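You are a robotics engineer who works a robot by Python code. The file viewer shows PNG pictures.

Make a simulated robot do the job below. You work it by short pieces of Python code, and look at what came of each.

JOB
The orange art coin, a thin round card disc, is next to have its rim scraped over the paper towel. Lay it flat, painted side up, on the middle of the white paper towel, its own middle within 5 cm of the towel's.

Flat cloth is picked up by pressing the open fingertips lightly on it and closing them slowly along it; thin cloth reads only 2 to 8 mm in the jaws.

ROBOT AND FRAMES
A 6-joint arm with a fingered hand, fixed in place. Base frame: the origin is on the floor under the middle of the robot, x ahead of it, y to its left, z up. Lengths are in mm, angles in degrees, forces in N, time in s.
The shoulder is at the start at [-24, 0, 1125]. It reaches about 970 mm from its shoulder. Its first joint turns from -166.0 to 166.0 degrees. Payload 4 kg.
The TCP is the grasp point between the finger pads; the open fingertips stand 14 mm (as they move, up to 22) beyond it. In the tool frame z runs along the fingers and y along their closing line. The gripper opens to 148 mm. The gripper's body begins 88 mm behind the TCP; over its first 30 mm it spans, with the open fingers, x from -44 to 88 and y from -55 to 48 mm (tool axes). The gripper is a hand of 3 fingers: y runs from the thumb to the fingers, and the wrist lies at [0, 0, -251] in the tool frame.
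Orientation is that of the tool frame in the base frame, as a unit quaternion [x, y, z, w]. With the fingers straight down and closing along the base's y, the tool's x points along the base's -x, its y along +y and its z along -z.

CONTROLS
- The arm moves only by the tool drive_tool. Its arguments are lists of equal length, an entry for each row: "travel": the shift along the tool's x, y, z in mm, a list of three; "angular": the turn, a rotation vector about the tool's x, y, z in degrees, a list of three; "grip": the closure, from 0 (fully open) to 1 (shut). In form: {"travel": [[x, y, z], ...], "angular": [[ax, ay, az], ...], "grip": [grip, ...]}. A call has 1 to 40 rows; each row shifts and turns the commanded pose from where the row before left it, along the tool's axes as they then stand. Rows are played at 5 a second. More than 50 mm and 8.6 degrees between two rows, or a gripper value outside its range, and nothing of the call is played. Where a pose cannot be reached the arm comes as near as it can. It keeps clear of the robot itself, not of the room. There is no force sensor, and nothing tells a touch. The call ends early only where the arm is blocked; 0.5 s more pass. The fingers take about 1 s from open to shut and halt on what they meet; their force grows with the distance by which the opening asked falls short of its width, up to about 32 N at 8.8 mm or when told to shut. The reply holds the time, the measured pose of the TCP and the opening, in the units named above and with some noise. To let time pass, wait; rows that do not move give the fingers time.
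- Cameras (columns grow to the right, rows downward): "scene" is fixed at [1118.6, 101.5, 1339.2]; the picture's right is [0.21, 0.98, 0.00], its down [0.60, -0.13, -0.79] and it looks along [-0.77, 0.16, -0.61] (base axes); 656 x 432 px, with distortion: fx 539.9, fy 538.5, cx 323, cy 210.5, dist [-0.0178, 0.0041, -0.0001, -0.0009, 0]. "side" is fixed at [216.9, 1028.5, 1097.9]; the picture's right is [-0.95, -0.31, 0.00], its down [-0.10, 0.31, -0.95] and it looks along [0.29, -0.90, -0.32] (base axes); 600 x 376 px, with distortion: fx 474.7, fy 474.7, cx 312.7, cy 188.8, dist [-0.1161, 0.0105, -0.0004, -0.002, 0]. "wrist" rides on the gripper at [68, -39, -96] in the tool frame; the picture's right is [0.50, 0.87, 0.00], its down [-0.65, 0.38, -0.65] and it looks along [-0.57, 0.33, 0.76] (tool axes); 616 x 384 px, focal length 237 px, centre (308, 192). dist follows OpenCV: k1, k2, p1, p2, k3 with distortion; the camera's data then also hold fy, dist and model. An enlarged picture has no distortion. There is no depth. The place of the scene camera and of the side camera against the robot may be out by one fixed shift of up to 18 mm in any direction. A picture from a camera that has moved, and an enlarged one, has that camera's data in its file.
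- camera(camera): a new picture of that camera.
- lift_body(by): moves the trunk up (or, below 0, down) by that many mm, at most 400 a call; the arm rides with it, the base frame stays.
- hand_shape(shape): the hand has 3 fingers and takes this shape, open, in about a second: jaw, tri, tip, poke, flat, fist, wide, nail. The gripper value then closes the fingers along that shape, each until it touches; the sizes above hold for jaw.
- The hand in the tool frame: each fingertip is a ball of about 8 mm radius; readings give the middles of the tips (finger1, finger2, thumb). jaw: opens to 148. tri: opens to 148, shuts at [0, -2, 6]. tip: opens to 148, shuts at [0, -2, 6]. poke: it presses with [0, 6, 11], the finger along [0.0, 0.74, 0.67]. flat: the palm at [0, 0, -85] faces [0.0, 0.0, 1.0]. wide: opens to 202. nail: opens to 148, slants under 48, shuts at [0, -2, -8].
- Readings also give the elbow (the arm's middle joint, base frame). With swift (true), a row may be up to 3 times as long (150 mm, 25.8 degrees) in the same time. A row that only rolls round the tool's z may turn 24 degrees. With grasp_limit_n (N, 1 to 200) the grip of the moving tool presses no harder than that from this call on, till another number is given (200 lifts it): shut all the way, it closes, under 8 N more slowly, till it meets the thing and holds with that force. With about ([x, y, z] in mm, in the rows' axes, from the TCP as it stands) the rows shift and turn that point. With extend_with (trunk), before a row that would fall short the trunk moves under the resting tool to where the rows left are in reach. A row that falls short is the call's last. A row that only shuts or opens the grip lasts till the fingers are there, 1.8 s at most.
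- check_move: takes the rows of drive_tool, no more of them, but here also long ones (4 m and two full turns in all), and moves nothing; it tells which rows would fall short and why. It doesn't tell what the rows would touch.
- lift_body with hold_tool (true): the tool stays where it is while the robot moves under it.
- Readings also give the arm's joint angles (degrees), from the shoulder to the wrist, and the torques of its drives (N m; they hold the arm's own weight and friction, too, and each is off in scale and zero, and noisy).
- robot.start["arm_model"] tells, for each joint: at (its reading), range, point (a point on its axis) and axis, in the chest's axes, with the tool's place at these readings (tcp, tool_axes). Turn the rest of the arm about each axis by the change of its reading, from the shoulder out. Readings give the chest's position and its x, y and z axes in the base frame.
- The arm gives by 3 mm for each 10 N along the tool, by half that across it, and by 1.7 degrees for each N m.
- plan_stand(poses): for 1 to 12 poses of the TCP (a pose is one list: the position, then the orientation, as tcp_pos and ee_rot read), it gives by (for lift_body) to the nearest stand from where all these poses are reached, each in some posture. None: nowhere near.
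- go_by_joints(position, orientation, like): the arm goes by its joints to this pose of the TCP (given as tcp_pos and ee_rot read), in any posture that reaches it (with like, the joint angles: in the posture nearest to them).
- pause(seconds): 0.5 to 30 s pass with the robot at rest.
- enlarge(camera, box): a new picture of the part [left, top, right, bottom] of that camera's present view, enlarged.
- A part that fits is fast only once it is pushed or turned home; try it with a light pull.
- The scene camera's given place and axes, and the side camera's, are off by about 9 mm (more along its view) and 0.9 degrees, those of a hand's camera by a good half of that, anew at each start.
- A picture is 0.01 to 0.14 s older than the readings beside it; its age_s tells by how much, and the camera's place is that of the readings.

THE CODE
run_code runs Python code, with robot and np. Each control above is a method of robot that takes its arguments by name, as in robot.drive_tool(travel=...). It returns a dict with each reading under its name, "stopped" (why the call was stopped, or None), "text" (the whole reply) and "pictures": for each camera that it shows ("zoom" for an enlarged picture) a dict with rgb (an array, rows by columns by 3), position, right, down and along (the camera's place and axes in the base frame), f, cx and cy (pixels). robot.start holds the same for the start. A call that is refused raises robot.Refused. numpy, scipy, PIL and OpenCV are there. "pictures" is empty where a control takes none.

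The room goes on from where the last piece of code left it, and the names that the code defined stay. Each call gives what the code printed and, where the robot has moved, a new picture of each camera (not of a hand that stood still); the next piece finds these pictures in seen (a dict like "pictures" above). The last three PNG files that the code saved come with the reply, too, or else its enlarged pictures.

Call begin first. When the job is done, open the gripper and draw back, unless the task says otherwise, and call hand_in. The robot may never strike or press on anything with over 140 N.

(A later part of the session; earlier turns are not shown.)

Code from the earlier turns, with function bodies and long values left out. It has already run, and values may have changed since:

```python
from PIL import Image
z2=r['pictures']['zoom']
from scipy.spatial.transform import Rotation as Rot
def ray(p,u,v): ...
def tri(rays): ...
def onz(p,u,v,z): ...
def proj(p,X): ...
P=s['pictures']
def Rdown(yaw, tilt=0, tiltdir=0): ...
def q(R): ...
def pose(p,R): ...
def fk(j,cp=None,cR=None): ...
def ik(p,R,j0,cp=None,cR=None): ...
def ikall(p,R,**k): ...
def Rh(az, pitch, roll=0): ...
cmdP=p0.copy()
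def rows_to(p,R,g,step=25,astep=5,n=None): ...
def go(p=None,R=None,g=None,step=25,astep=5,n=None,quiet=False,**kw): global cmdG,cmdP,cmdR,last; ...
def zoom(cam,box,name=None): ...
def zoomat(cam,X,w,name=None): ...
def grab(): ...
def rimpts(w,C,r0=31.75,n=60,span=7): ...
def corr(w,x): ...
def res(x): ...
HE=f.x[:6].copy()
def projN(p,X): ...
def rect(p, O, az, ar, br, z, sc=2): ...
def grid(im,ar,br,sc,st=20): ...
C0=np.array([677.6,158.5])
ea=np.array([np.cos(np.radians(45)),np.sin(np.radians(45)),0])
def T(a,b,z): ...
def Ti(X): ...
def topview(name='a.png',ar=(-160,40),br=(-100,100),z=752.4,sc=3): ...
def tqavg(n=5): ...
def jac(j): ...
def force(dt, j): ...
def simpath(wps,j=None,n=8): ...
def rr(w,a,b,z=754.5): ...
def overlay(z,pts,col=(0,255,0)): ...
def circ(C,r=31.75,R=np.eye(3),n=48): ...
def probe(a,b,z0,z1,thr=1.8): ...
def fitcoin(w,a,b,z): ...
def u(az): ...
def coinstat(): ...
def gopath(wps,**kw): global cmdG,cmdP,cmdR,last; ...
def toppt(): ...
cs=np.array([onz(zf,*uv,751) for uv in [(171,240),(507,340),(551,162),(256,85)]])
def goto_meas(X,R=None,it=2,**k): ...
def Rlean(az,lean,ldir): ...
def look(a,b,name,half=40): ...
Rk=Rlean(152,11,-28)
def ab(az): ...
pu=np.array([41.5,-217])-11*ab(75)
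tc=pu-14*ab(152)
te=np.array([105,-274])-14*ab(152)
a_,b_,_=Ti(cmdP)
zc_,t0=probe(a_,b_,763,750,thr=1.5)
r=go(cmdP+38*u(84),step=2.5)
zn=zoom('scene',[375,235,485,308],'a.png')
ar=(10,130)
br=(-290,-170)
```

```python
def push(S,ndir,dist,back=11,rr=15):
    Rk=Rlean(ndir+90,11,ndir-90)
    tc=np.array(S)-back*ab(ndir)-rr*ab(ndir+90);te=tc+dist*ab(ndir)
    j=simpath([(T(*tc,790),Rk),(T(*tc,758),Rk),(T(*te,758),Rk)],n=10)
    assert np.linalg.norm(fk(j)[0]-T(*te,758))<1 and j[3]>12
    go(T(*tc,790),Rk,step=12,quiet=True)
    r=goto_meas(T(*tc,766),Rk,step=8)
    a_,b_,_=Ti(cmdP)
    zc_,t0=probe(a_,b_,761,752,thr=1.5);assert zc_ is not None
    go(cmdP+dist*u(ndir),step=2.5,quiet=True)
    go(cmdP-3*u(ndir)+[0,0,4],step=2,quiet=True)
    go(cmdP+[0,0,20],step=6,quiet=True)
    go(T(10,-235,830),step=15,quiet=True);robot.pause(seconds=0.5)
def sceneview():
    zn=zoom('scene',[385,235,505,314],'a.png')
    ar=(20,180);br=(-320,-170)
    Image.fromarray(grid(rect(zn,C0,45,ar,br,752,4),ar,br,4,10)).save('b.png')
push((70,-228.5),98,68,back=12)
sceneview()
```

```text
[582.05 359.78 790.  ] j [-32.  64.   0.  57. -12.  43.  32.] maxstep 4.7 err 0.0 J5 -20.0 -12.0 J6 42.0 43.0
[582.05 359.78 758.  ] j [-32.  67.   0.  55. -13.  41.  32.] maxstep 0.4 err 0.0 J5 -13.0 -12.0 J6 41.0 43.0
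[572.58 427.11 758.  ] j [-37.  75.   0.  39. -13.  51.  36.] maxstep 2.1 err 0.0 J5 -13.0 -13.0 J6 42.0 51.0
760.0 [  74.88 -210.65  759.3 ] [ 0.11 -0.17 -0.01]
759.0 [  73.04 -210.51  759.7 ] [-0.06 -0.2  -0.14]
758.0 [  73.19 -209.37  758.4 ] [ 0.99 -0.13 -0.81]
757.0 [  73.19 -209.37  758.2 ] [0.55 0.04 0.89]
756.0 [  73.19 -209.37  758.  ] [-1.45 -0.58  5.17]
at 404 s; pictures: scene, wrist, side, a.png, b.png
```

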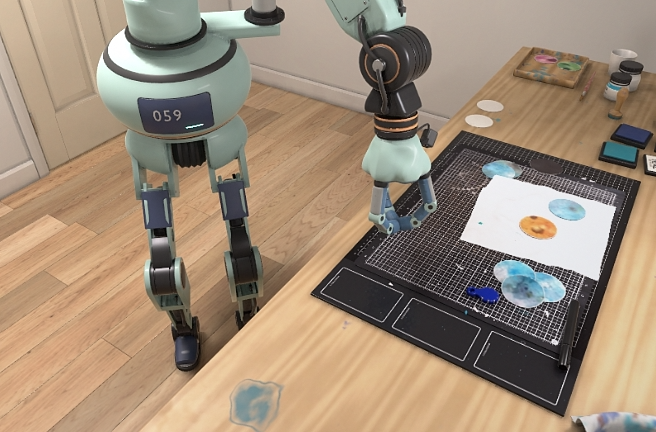

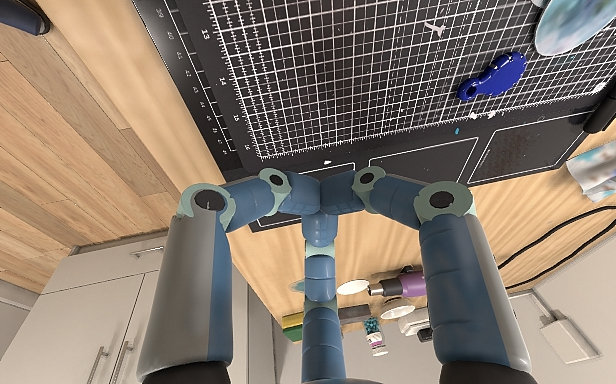

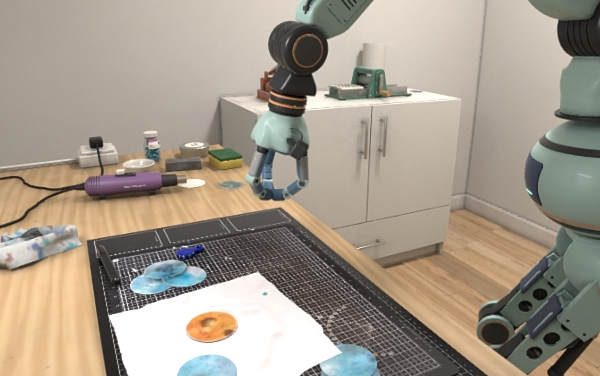

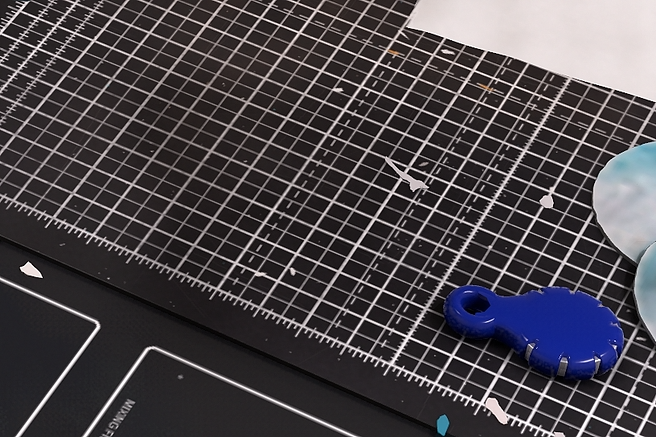

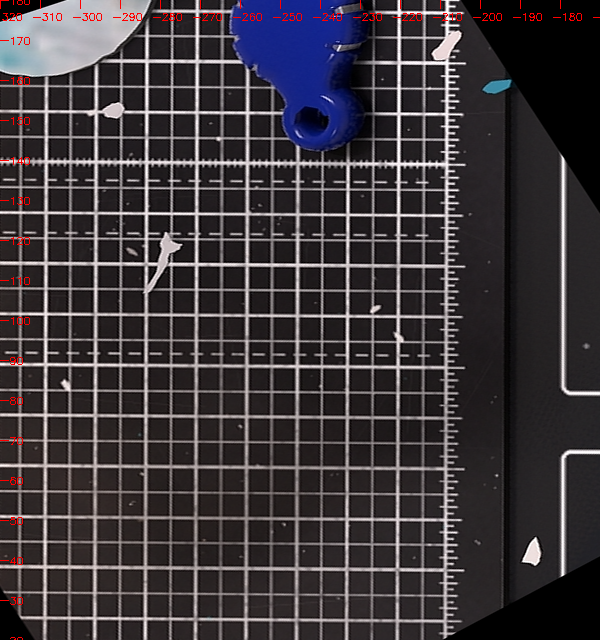

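```python
push((92,-284),52,30,back=9,rr=14)
sceneview()
```

```text
[547.33 408.66 790.  ] j [-39.  71.   0.  43. -18.  59.  86.] maxstep 7.1 err 0.0 J5 -19.0 -17.0 J6 35.0 59.0
[547.33 408.66 758.  ] j [-39.  75.   0.  40. -18.  58.  86.] maxstep 0.4 err 0.0 J5 -18.0 -18.0 J6 58.0 59.0
[565.8 432.3 758. ] j [-39.  88.   0.  12. -16.  71.  82.] maxstep 6.6 err 4.3 J5 -18.0 -16.0 J6 59.0 72.0
Traceback (most recent call last):
  File "code70", line 2, in <module>
    push((92,-284),52,30,back=9,rr=14)
    ~~~~^^^^^^^^^^^^^^^^^^^^^^^^^^^^^^
  File "code69", line 6, in push
    assert np.linalg.norm(fk(j)[0]-T(*te,758))<1 and j[3]>12
           ^^^^^^^^^^^^^^^^^^^^^^^^^^^^^^^^^^^^^^^^^^^^^^^^^
AssertionError
at 404 s; pictures: none, as the robot has not moved
```

```python
_Rl=Rlean
def Rlean(az,lean,ldir):
    nd=az-90;ax=np.array([np.sin(np.radians(nd)),-np.cos(np.radians(nd)),0])
    return Rot.from_rotvec(ax*np.radians(6)).as_matrix()@_Rl(az,lean,ldir)
push((92,-284),52,28,back=9,rr=14)
sceneview()
```

```text
[547.33 408.66 790.  ] j [-38.  65.   0.  55. -19.  46.  89.] maxstep 6.8 err 0.0 J5 -19.0 -17.0 J6 34.0 46.0
[547.33 408.66 758.  ] j [-38.  69.   0.  53. -20.  45.  90.] maxstep 0.4 err 0.0 J5 -20.0 -19.0 J6 45.0 46.0
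[564.57 430.73 758.  ] j [-39.  76.   0.  38. -18.  53.  87.] maxstep 1.8 err 0.0 J5 -20.0 -18.0 J6 46.0 53.0
760.0 [  84.92 -268.91  761.9 ] [-0.76 -0.03  0.22]
759.0 [  84.64 -268.06  759.1 ] [-0.85  0.07  0.06]
758.0 [  84.71 -267.71  759.4 ] [ 0.13  0.31 -0.14]
757.0 [  85.56 -267.43  758.8 ] [-1.81  0.86  3.64]
at 420 s; pictures: scene, wrist, side, a.png, b.png
```

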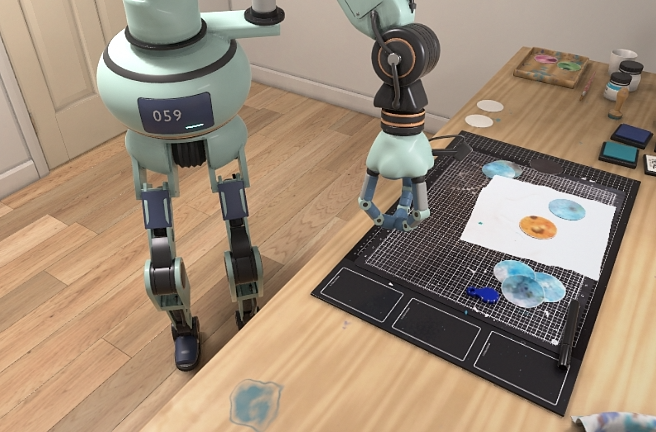

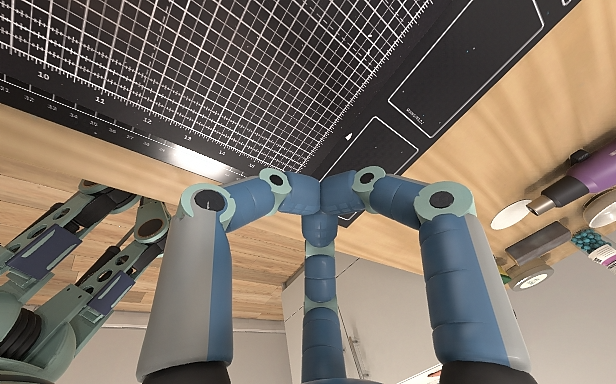

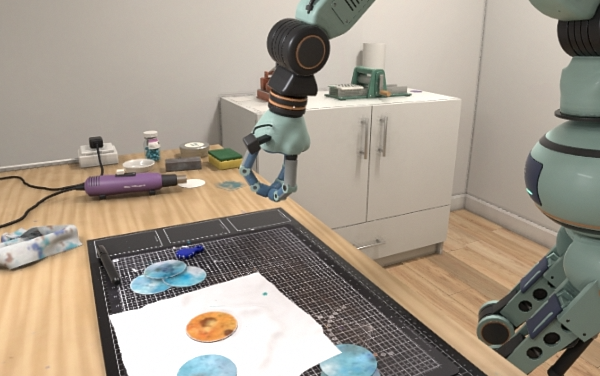

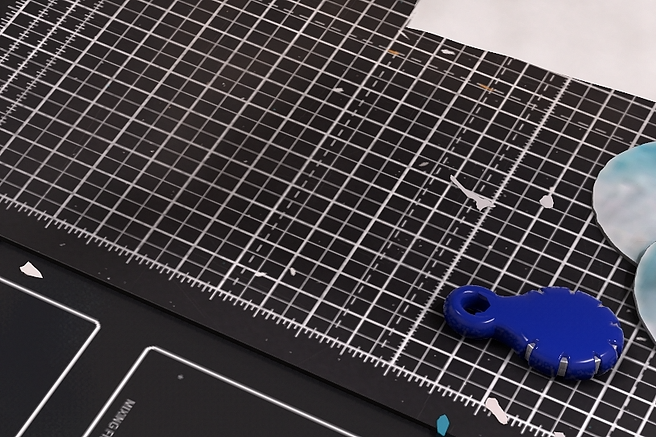

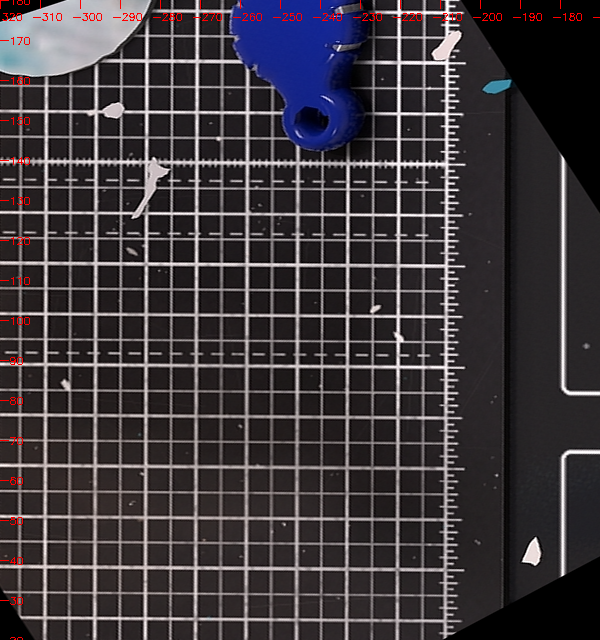

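```python
Rlean=_Rl
def push2(S,ndir,dist,back=9,rr=14,dz=0):
    Rk=Rlean(ndir+90,11,ndir-90)
    tc=np.array(S)-back*ab(ndir)-rr*ab(ndir+90);te=tc+dist*ab(ndir)
    j=simpath([(T(*tc,790),Rk),(T(*tc,758),Rk),(T(*te,758),Rk)],n=10)
    assert np.linalg.norm(fk(j)[0]-T(*te,758))<1 and j[3]>12
    go(T(*tc,790),Rk,step=12,quiet=True)
    r=goto_meas(T(*tc,765),Rk,step=8)
    a_,b_,_=Ti(cmdP)
    zc_,t0=probe(a_,b_,760,751,thr=1.3);assert zc_ is not None
    r=go(cmdP+12*u(ndir),step=1.5,quiet=True);print(force(np.array(r['joint torques'])-t0,r['joint angles']))
    r=go(cmdP+6*u(ndir)+[0,0,dz],step=1.5,quiet=True);print(force(np.array(r['joint torques'])-t0,r['joint angles']))
    r=go(cmdP+(dist-18)*u(ndir),step=2.5,quiet=True);print(force(np.array(r['joint torques'])-t0,r['joint angles']))
    go(cmdP-3*u(ndir)+[0,0,4],step=2,quiet=True)
    go(cmdP+[0,0,20],step=6,quiet=True)
    go(T(-10,-245,830),step=15,quiet=True);robot.pause(seconds=0.5)
push2((26,-188.7),115,45,dz=1.3)
sceneview()
```

```text
[579.05 308.08 790.  ] j [-27.  58.   0.  69.  -6.  35.   6.] maxstep 8.7 err 0.0 J5 -21.0 -6.0 J6 33.0 35.0
[579.05 308.08 758.  ] j [-27.  62.   0.  67.  -7.  33.   6.] maxstep 0.4 err 0.0 J5 -7.0 -6.0 J6 33.0 35.0
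[560.03 348.86 758.  ] j [-31.  63.   0.  66.  -9.  34.  12.] maxstep 0.6 err 0.0 J5 -9.0 -7.0 J6 33.0 34.0
759.0 [  35.64 -174.8   760.5 ] [-0.84  0.01  0.5 ]
758.0 [  36.2  -174.23  760.3 ] [-0.62  0.05  0.47]
757.0 [  35.28 -175.86  758.6 ] [ 0.54  0.71 -0.27]
756.0 [  36.06 -174.51  757.4 ] [-0.56 -0.24  0.53]
755.0 [  34.86 -174.58  756.5 ] [-0.08  0.14 -0.09]
754.0 [  34.86 -174.58  756.3 ] [0.63 0.32 0.65]
753.0 [  34.86 -174.58  756.1 ] [-1.78 -0.38  5.86]
[-1.13  2.89  4.19]
[-0.63  2.86  2.16]
[-0.09  3.57  1.89]
at 440 s; pictures: scene, wrist, side, a.png, b.png
```

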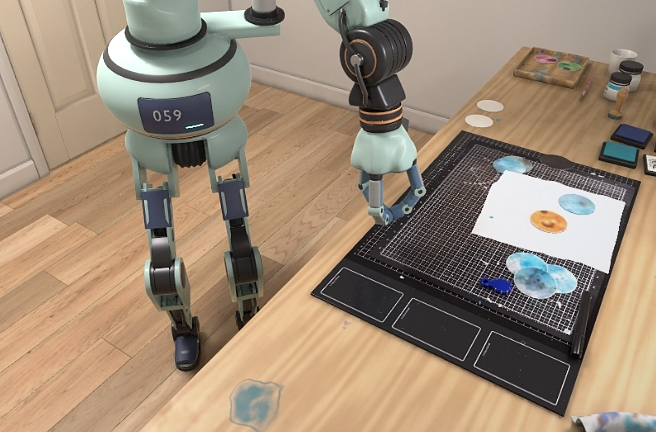

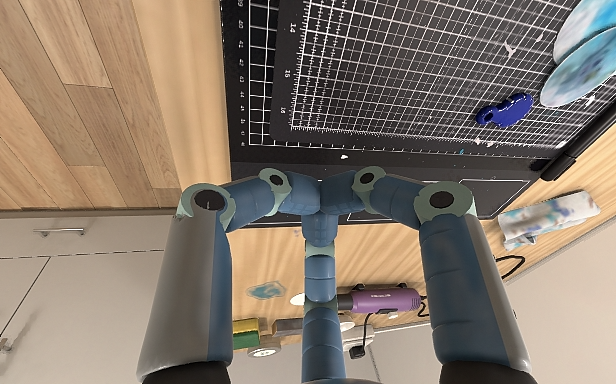

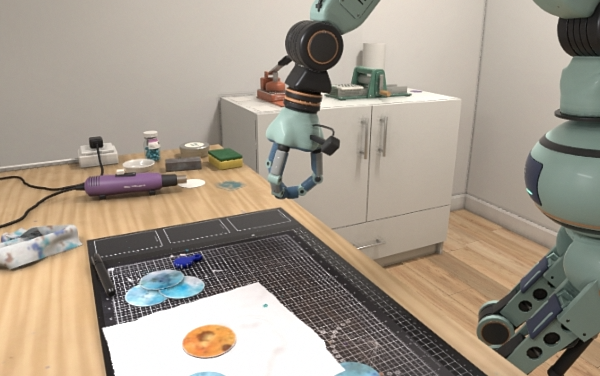

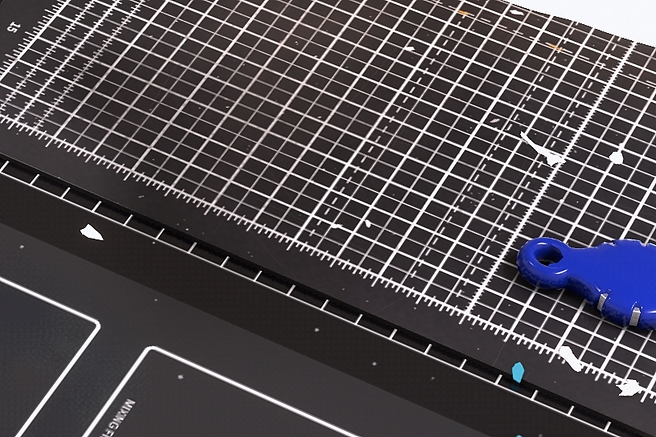

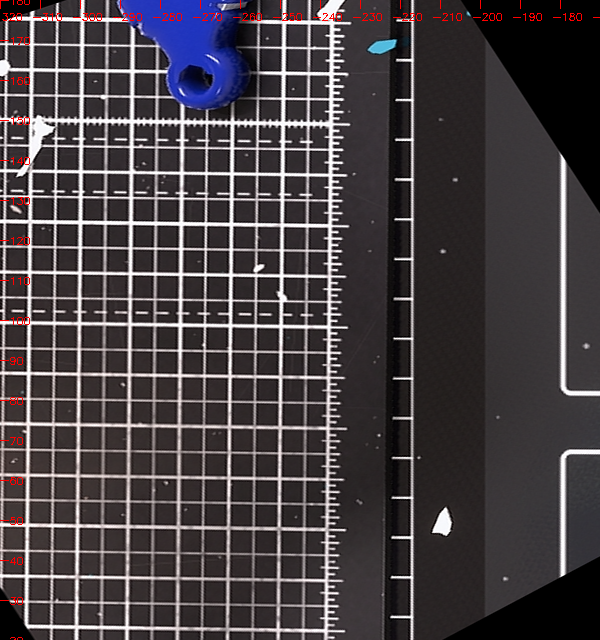

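```python
go(T(-90,-130,900),step=20,quiet=True);robot.pause(seconds=0.5)
zf=zoom('scene',[430,140,650,320],'a.png')
now=robot.camera(camera='scene')['pictures']['scene']
ar=(-80,380);br=(-780,-90)
i0=grid(rect(P['scene'],C0,45,ar,br,752,1.5),ar,br,1.5,40);i1=grid(rect(now,C0,45,ar,br,752,1.5),ar,br,1.5,40)
Image.fromarray(np.vstack([i0,i1])).save('b.png')
zoom('scene',[520,270,656,380],'c.png');
```

```text
at 443 s; pictures: scene, wrist, side, a.png, b.png, c.png
```

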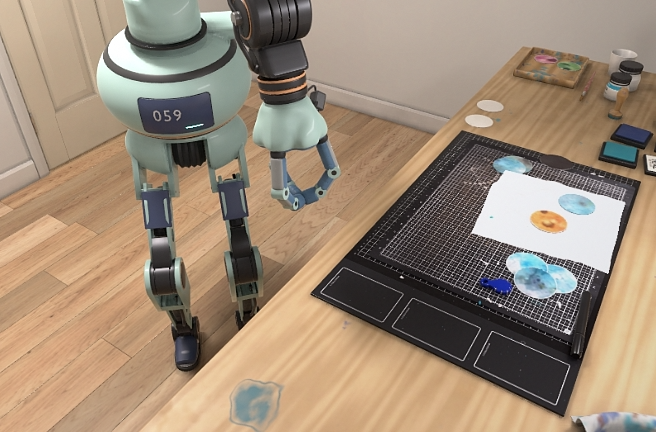

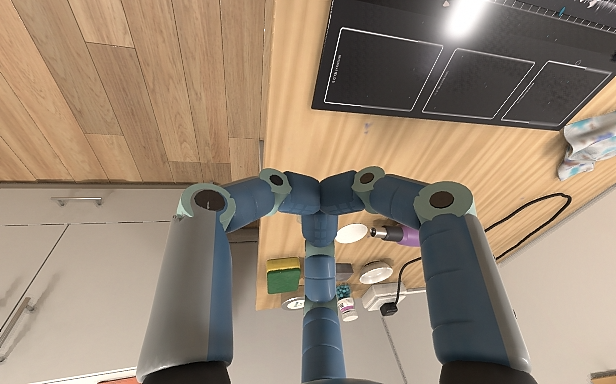

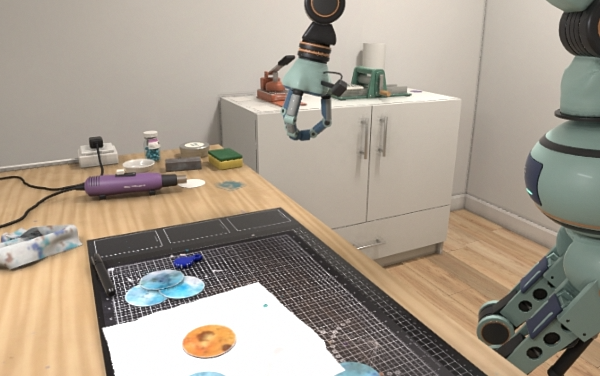

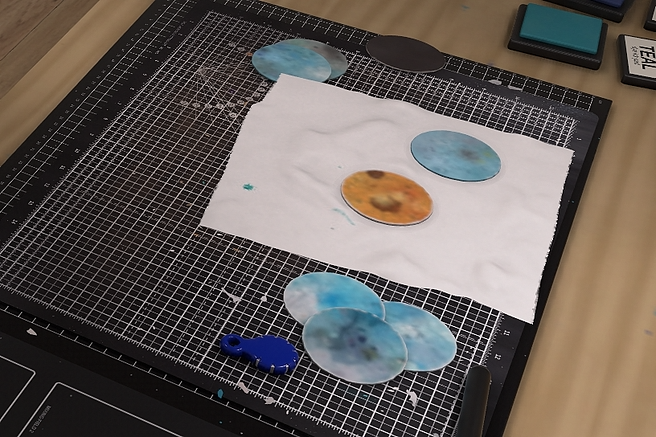

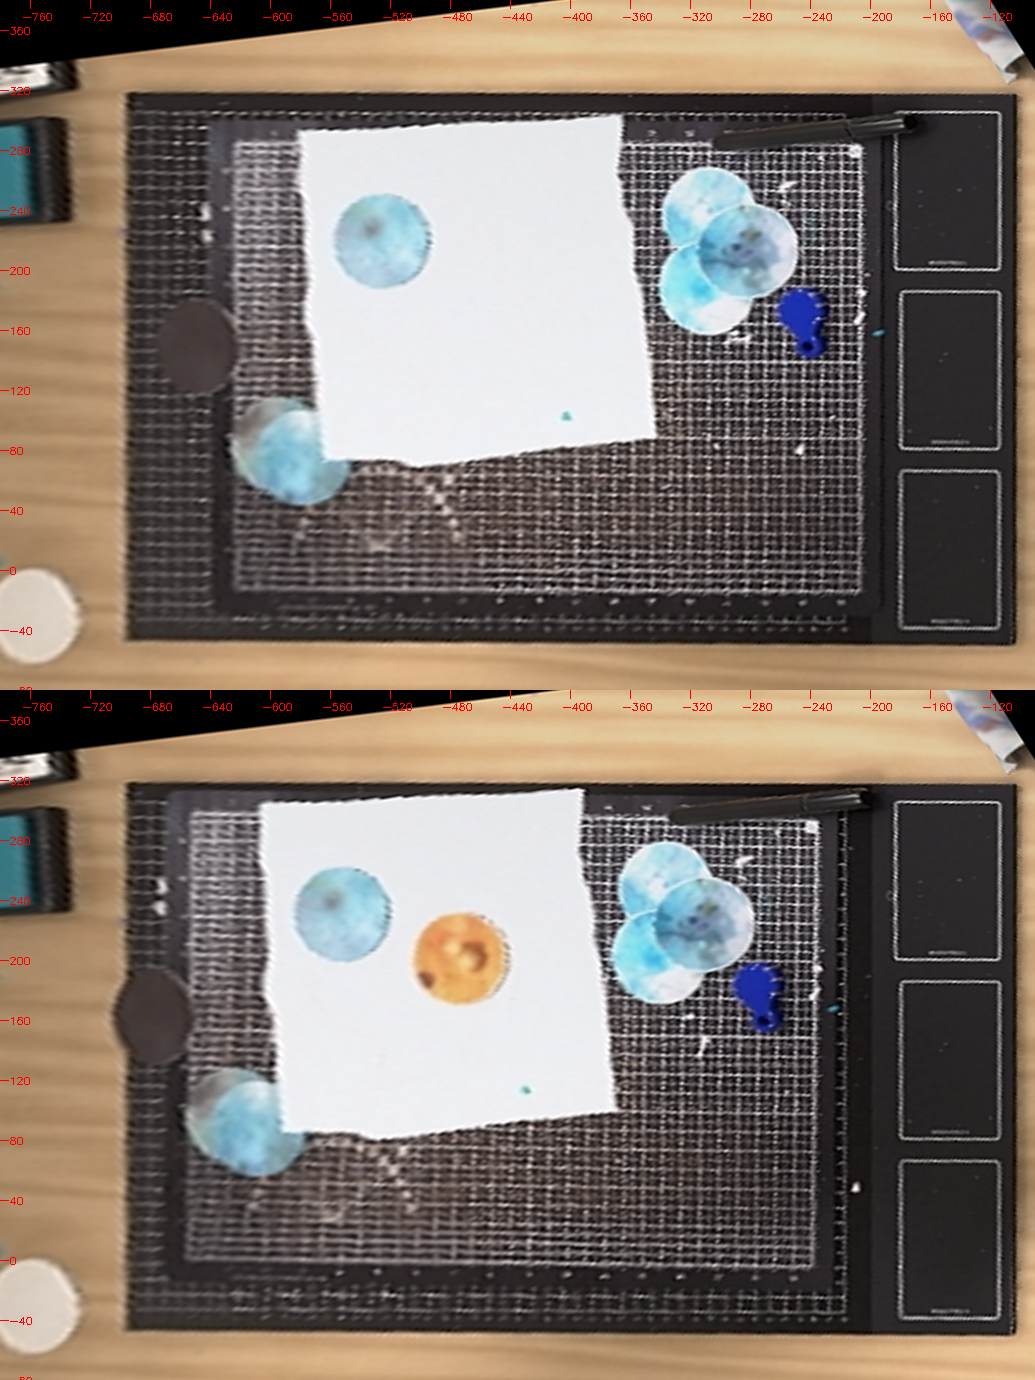

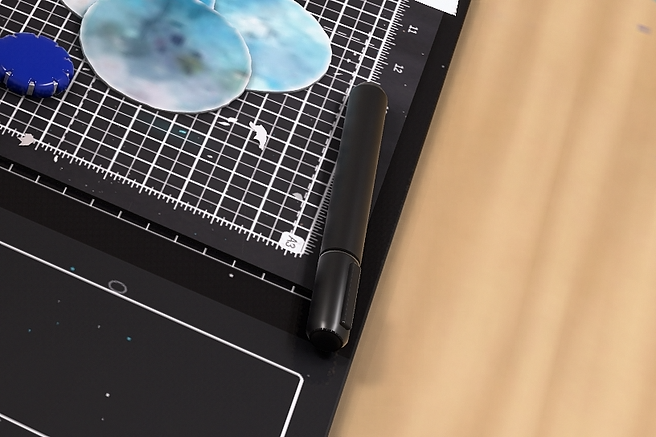

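```python
Rq=Rh(65,60)
simpath([(T(10,-200,850),Rq),(T(31,-210,770),Rq),(T(55,-210,770),Rq),(T(125,-310,800),Rh(98,58)),(T(125,-310,770),Rh(98,58)),(T(125,-310,770),Rh(50,58))],n=12)
go(T(0,-200,850),Rq,step=15,astep=5,quiet=True)
r=robot.hand_shape(shape='poke');cmdG=0.
go(T(0,-205,795),step=10)
look(35,-211,'a.png',half=30)
look(128,-311,'b.png',half=30)
print(last['fingertips'])
```

```text
[543.25 306.99 850.  ] j [-21.  45.   0.  92.  54.  23.  86.] maxstep 10.0 err 0.0 J5 1.0 54.0 J6 23.0 37.0
[551.03 328.91 770.  ] j [-22.  56.   0.  85.  62.  20.  79.] maxstep 1.0 err 0.0 J5 55.0 62.0 J6 20.0 22.0
[568.   345.88 770.  ] j [-23.  59.   0.  79.  54.  21.  88.] maxstep 0.8 err 0.0 J5 54.0 62.0 J6 20.0 21.0
[546.79 466.09 800.  ] j [-29.  70.   0.  48.  35.  49.  88.] maxstep 4.1 err 0.0 J5 35.0 52.0 J6 23.0 49.0
[546.79 466.09 770.  ] j [-29.  74.   0.  45.  36.  49.  88.] maxstep 0.3 err 0.0 J5 36.0 36.0 J6 49.0 49.0
[546.79 466.09 770.  ] j [-36.  62.   0.  73.  25.   9. 141.] maxstep 13.4 err 0.0 J5 25.0 44.0 J6 9.0 44.0
t 452.3 pos [532.0, 300.7, 797.4] err [-0.64 -2.76  2.4 ] aerr [ 0.11 -0.2   0.2 ] open 0.1 tips [[15.8, 9.4, -32.0], [-16.4, 9.3, -33.3], [-0.1, -0.4, 5.3]] tq [-2.22, -22.27, -1.64, -5.22, 0.24, 0.04, -0.08]  
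[[15.8, 9.4, -32.0], [-16.4, 9.3, -33.3], [-0.1, -0.4, 5.3]]
at 453 s; pictures: scene, wrist, side, a.png, b.png
```

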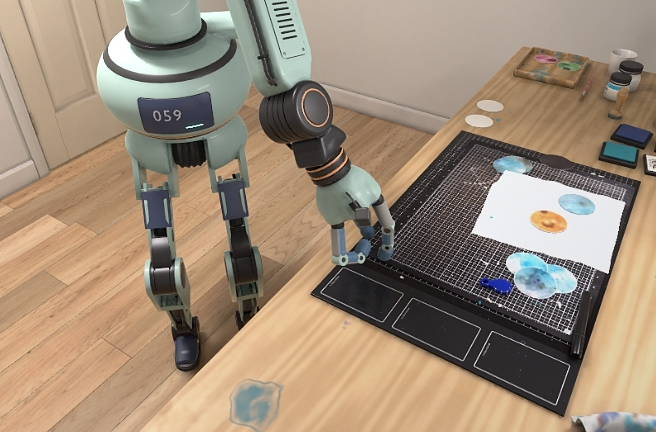

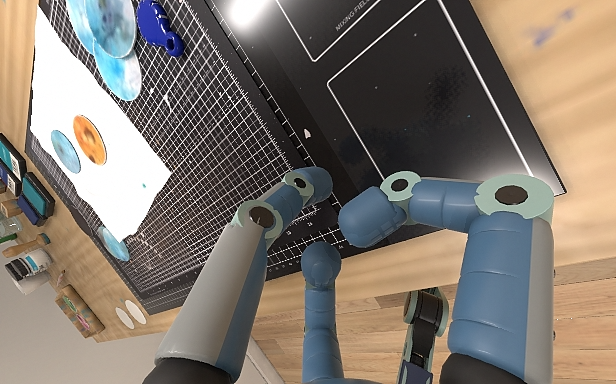

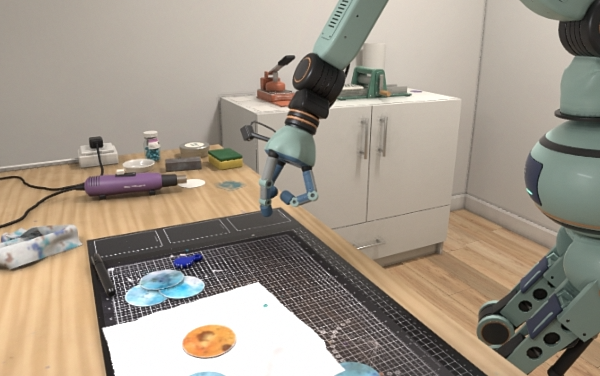

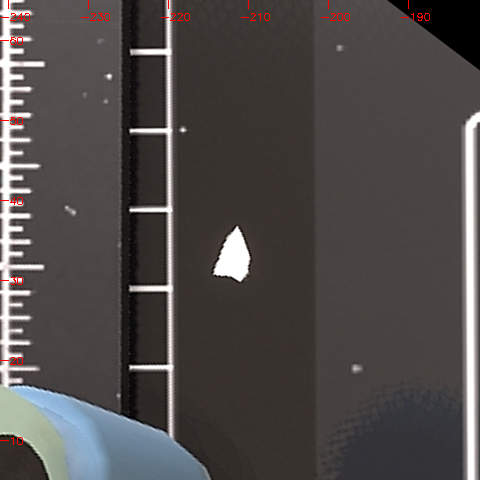

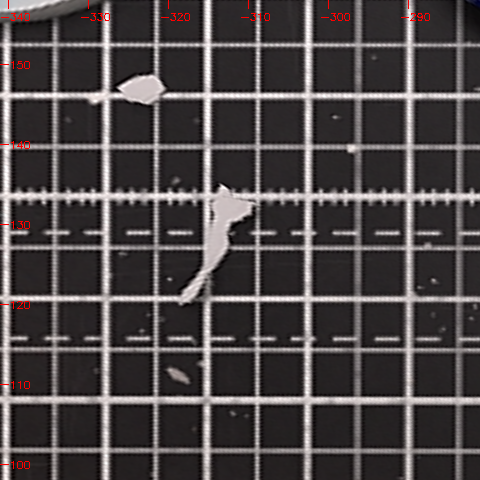

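```python
r=goto_meas(T(29.5,-211,776),Rq,step=8);print(Ti(r['tcp_pos']))
a_,b_,_=Ti(cmdP)
zc_,t0=probe(a_,b_,771,763,thr=1.2);assert zc_ is not None
zs=zoom('scene',[375,255,435,295],'c.png')
for k in range(4):
    r=go(cmdP+5.5*ea,step=2,quiet=True);F=force(np.array(r['joint torques'])-t0,r['joint angles']);print(Ti(r['tcp_pos']),F)
    if Ti(r['tcp_pos'])[1]<-215: break
go(cmdP+[0,0,5],step=2,quiet=True);go(cmdP+[0,0,20],step=6,quiet=True)
go(T(10,-205,800),step=12,quiet=True)
look(48,-211,'a.png',half=30)
```

```text
[  28.21 -208.81  776.7 ]
770.0 [  29.63 -208.95  772.7 ] [-1.21 -0.31  0.88]
769.0 [  30.41 -210.29  770.9 ] [-0.19  0.04 -0.06]
768.0 [  29.34 -209.94  770.1 ] [ 0.4  -0.06 -0.01]
767.0 [  29.63 -210.08  768.6 ] [0.32 0.26 0.99]
766.0 [  29.56 -210.15  768.6 ] [-0.45 -0.31  3.37]
[  34.58 -209.94  770.9 ] [-0.58  0.11  2.32]
[  41.15 -209.59  769.5 ] [-1.72  0.28  5.19]
[  45.4  -210.58  768.3 ] [ 0.59 -0.09  0.52]
[  51.97 -210.93  768.7 ] [-1.65 -0.13  2.16]
at 467 s; pictures: scene, wrist, side, c.png, a.png
```

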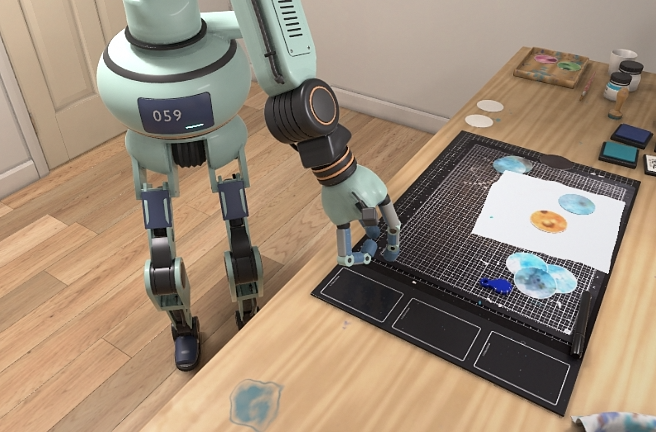

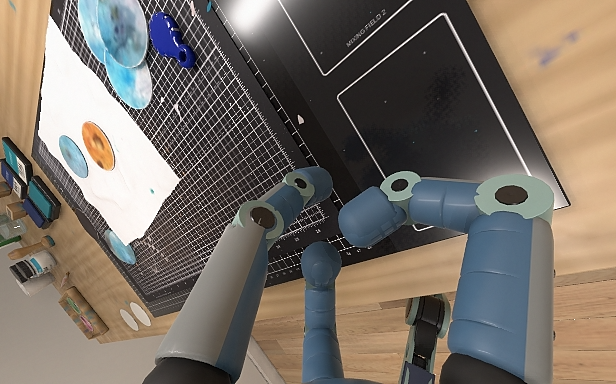

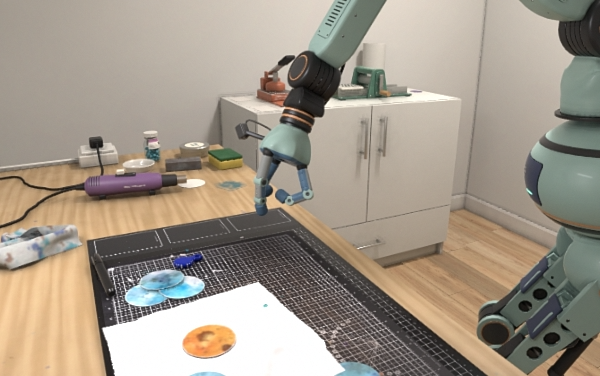

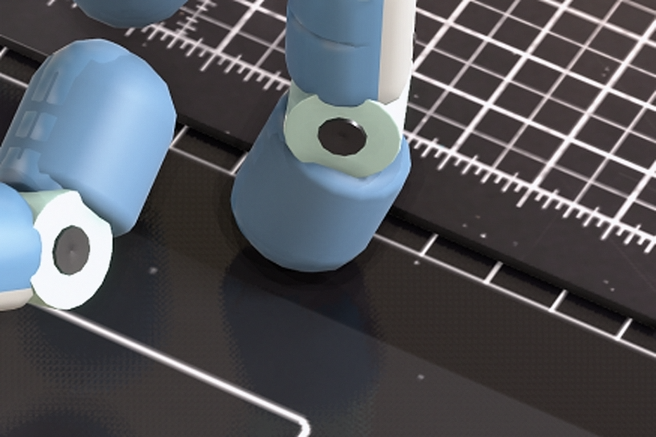

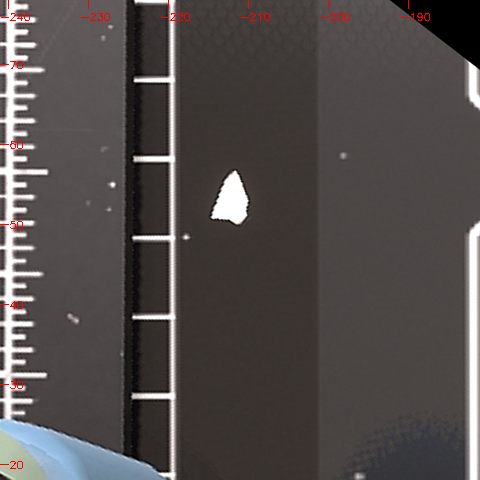

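```python
ball=np.array([129.,-314.])
Rt=Rh(100,58)
tc=ball-3.0*ab(100)
go(T(*tc,805),Rt,step=12,astep=3,quiet=True)
r=goto_meas(T(*tc,778),Rt,step=8);print(Ti(r['tcp_pos']),tc)
a_,b_,_=Ti(cmdP)
zc_,t0=probe(a_,b_,773,765,thr=1.2);assert zc_ is not None
zs=zoom('side',[175,250,255,300],'c.png')
base=cmdP+3.0*u(100)
r=gopath([(base-3.0*u(az),Rh(az,58),cmdG,2) for az in np.linspace(100,52,9)[1:]])
go(cmdP+[0,0,5],step=2,quiet=True);go(cmdP+[0,0,20],step=6,quiet=True)
go(T(75,-290,810),Rh(65,58),step=12,astep=3,quiet=True)
look(129,-314,'a.png',half=30)
```

```text
[ 127.99 -311.41  779.9 ] [ 127.28 -311.54]
772.0 [ 128.98 -312.4   773.8 ] [-0.51 -0.06  0.2 ]
771.0 [ 126.85 -310.99  772.7 ] [ 0.24 -0.22 -0.44]
770.0 [ 128.2  -310.63  771.1 ] [-0.44 -0.47  0.01]
769.0 [ 127.35 -311.06  771.4 ] [ 0.14 -0.36 -0.11]
768.0 [ 127.42 -310.99  771.2 ] [ 0.28 -0.63  1.17]
767.0 [ 127.35 -310.91  771.  ] [-0.75 -0.32  1.92]
t 479.8 [546.2, 468.9, 770.4] err [-1.79 -2.95  3.4 ] 0.1 [[15.8, 9.4, -32.0], [-16.4, 9.3, -33.3], [-0.4, -1.0, 6.4]] None
at 484 s; pictures: scene, wrist, side, c.png, a.png
```

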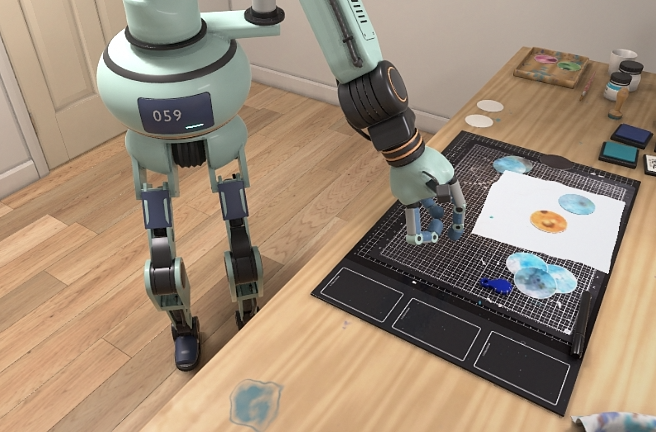

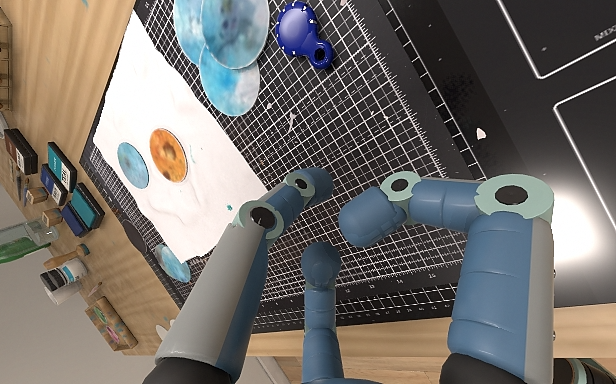

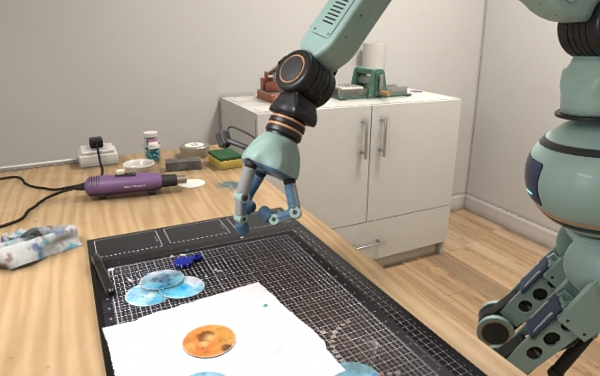

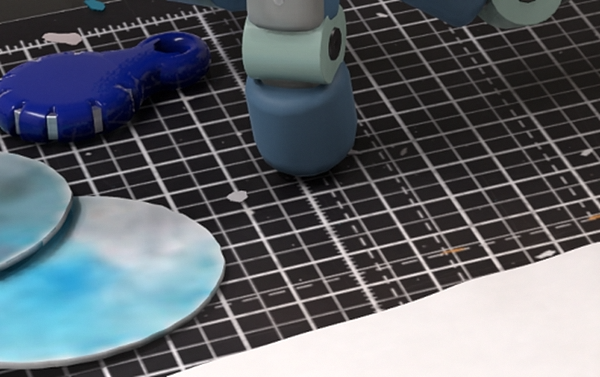

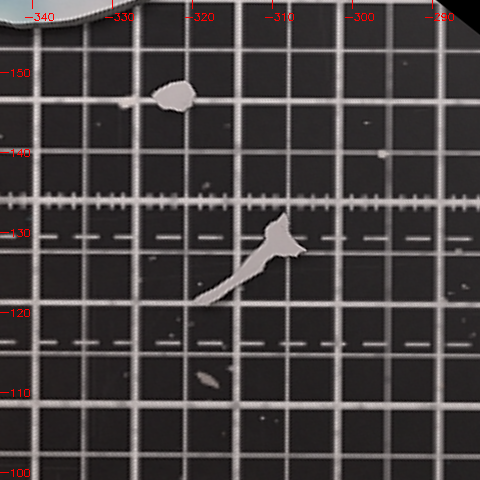

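```python
ball=np.array([127.,-312.5])
tc=ball-3.0*ab(100)
go(T(*tc,805),Rt,step=12,astep=3,quiet=True)
r=goto_meas(T(*tc,777),Rt,step=8);print(Ti(r['tcp_pos']),tc)
a_,b_,_=Ti(cmdP)
zc_,t0=probe(a_,b_,772,765,thr=1.4);assert zc_ is not None
base=cmdP+3.0*u(100)
r=gopath([(base-3.0*u(az),Rh(az,58),cmdG,2) for az in np.linspace(100,52,9)[1:]])
go(cmdP+[0,0,5],step=2,quiet=True);go(cmdP+[0,0,20],step=6,quiet=True)
go(T(75,-290,810),Rh(65,58),step=12,astep=3,quiet=True)
look(129,-314,'c.png',half=30)
go([480,250,960],Rh(60,55),step=25,quiet=True)
r=robot.hand_shape(shape='jaw');cmdG=0.
go([470,120,1010],Rh(50,55),g=0.0,step=25,grasp_limit_n=200)
robot.pause(seconds=2)
zf=zoom('scene',[430,140,650,320],'a.png')
ar=(20,330);br=(-720,-170)
i0=grid(rect(z2,C0,45,ar,br,752,2),ar,br,2,40);i1=grid(rect(zf,C0,45,ar,br,752,2),ar,br,2,40)
Image.fromarray(np.vstack([i0,i1])).save('b.png')
im=zf['rgb'].astype(int);m=(im[...,0]-im[...,2]>50)&(im[...,0]-im[...,1]>25);m[:100]=0;m[300:]=0;m[:,:200]=0;m[:,500:]=0
ys,xs=np.nonzero(m);cX=onz(zf,xs.mean(),ys.mean(),752)
cs2=np.array([onz(zf,*uv,751) for uv in [(201,225),(533,323),(573,150),(280,74)]])
print('coin off towel middle',np.linalg.norm((cX-cs2.mean(0))[:2]),'towel corner shifts',np.linalg.norm(cs2-cs,axis=1))
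```

```text
[ 124.52 -308.23  780.  ] [ 125.28 -310.04]
771.0 [ 124.31 -308.86  774.2 ] [-1.   -0.1   0.41]
770.0 [ 124.45 -308.44  771.9 ] [-0.72  0.16  0.39]
769.0 [ 124.38 -308.37  772.  ] [ 0.27  0.46 -0.29]
768.0 [ 127.28 -308.02  771.6 ] [-0.1   0.14  0.03]
767.0 [ 127.35 -308.09  771.1 ] [0.23 0.25 0.58]
766.0 [ 124.45 -308.44  769.6 ] [-1.08 -0.34  4.1 ]
t 496.6 [544.6, 466.8, 770.2] err [-3.19 -2.38  4.2 ] 0.1 [[15.8, 9.4, -32.0], [-16.4, 9.3, -33.3], [0.4, -0.1, 5.9]] None
t 505.8 pos [469.9, 116.8, 1011.2] err [-0.1 -3.2  1.2] aerr [ 0.35 -0.06  0.56] open 147.1 tips [[71.0, 40.7, 6.1], [-70.8, 40.8, 5.4], [0.0, -81.3, 5.4]] tq [-1.37, -13.9, -1.81, -6.1, 0.37, -0.05, -0.05]  
coin off towel middle 17.918679225711347 towel corner shifts [29.18 27.56 27.54 28.7 ]
at 508 s; pictures: scene, wrist, side, c.png, a.png, b.png
```

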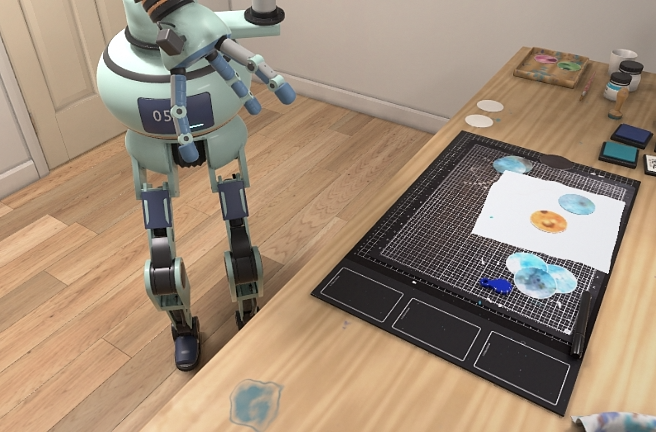

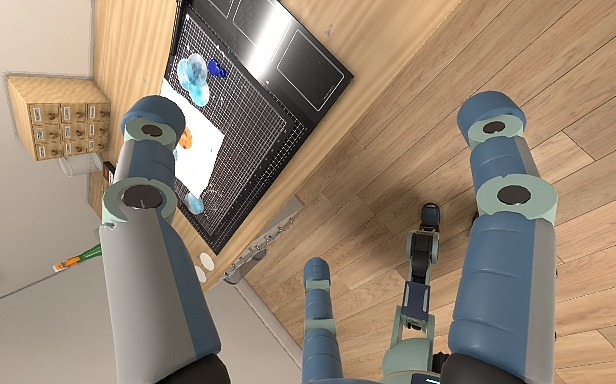

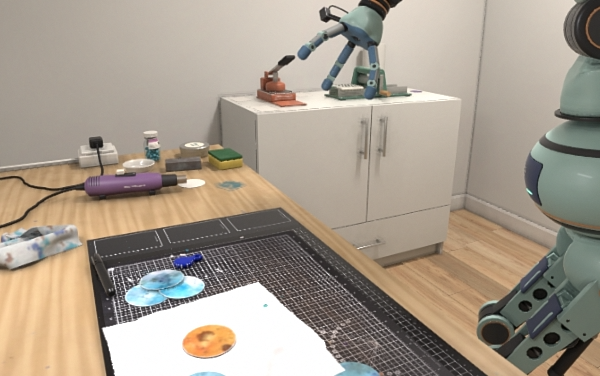

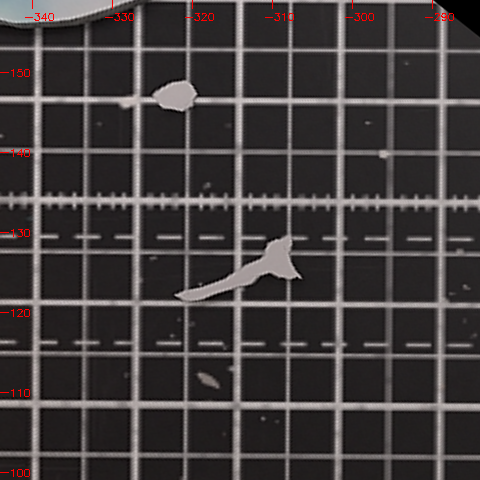

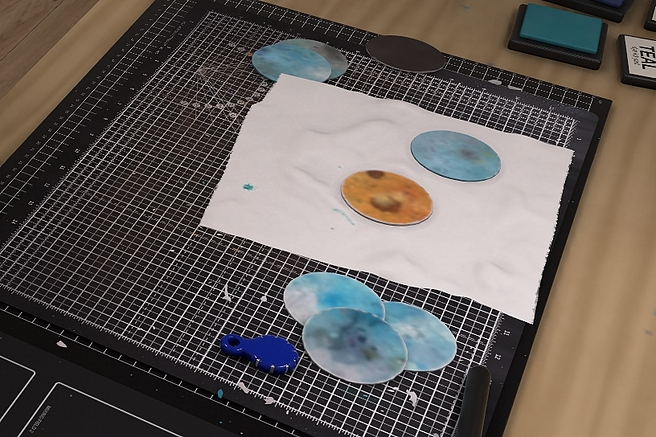

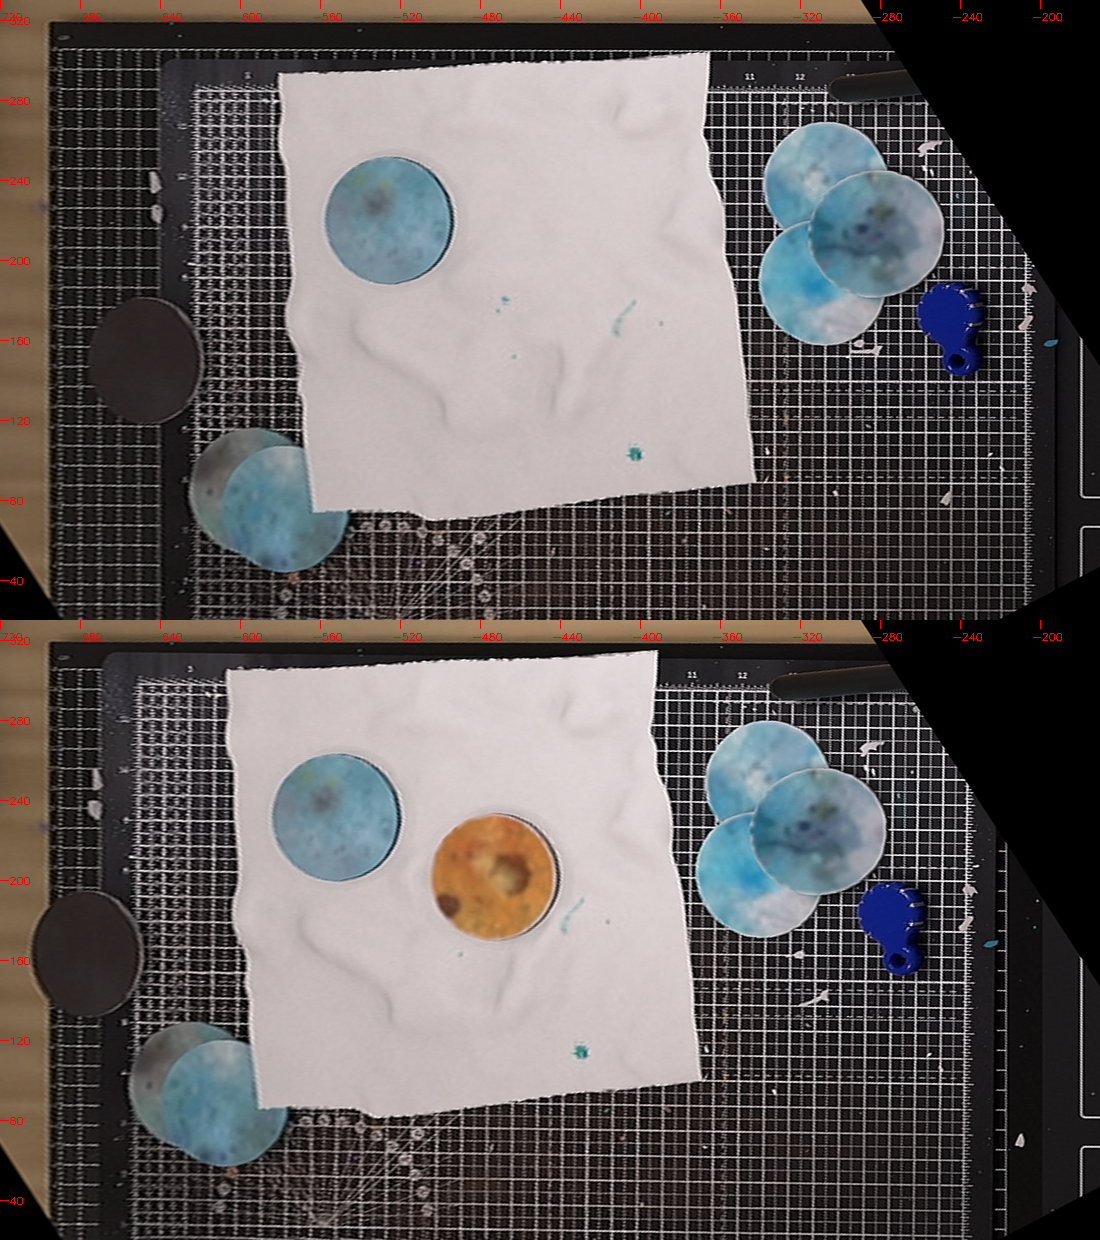

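Request:
hand_in()

```text
Handed in.
```

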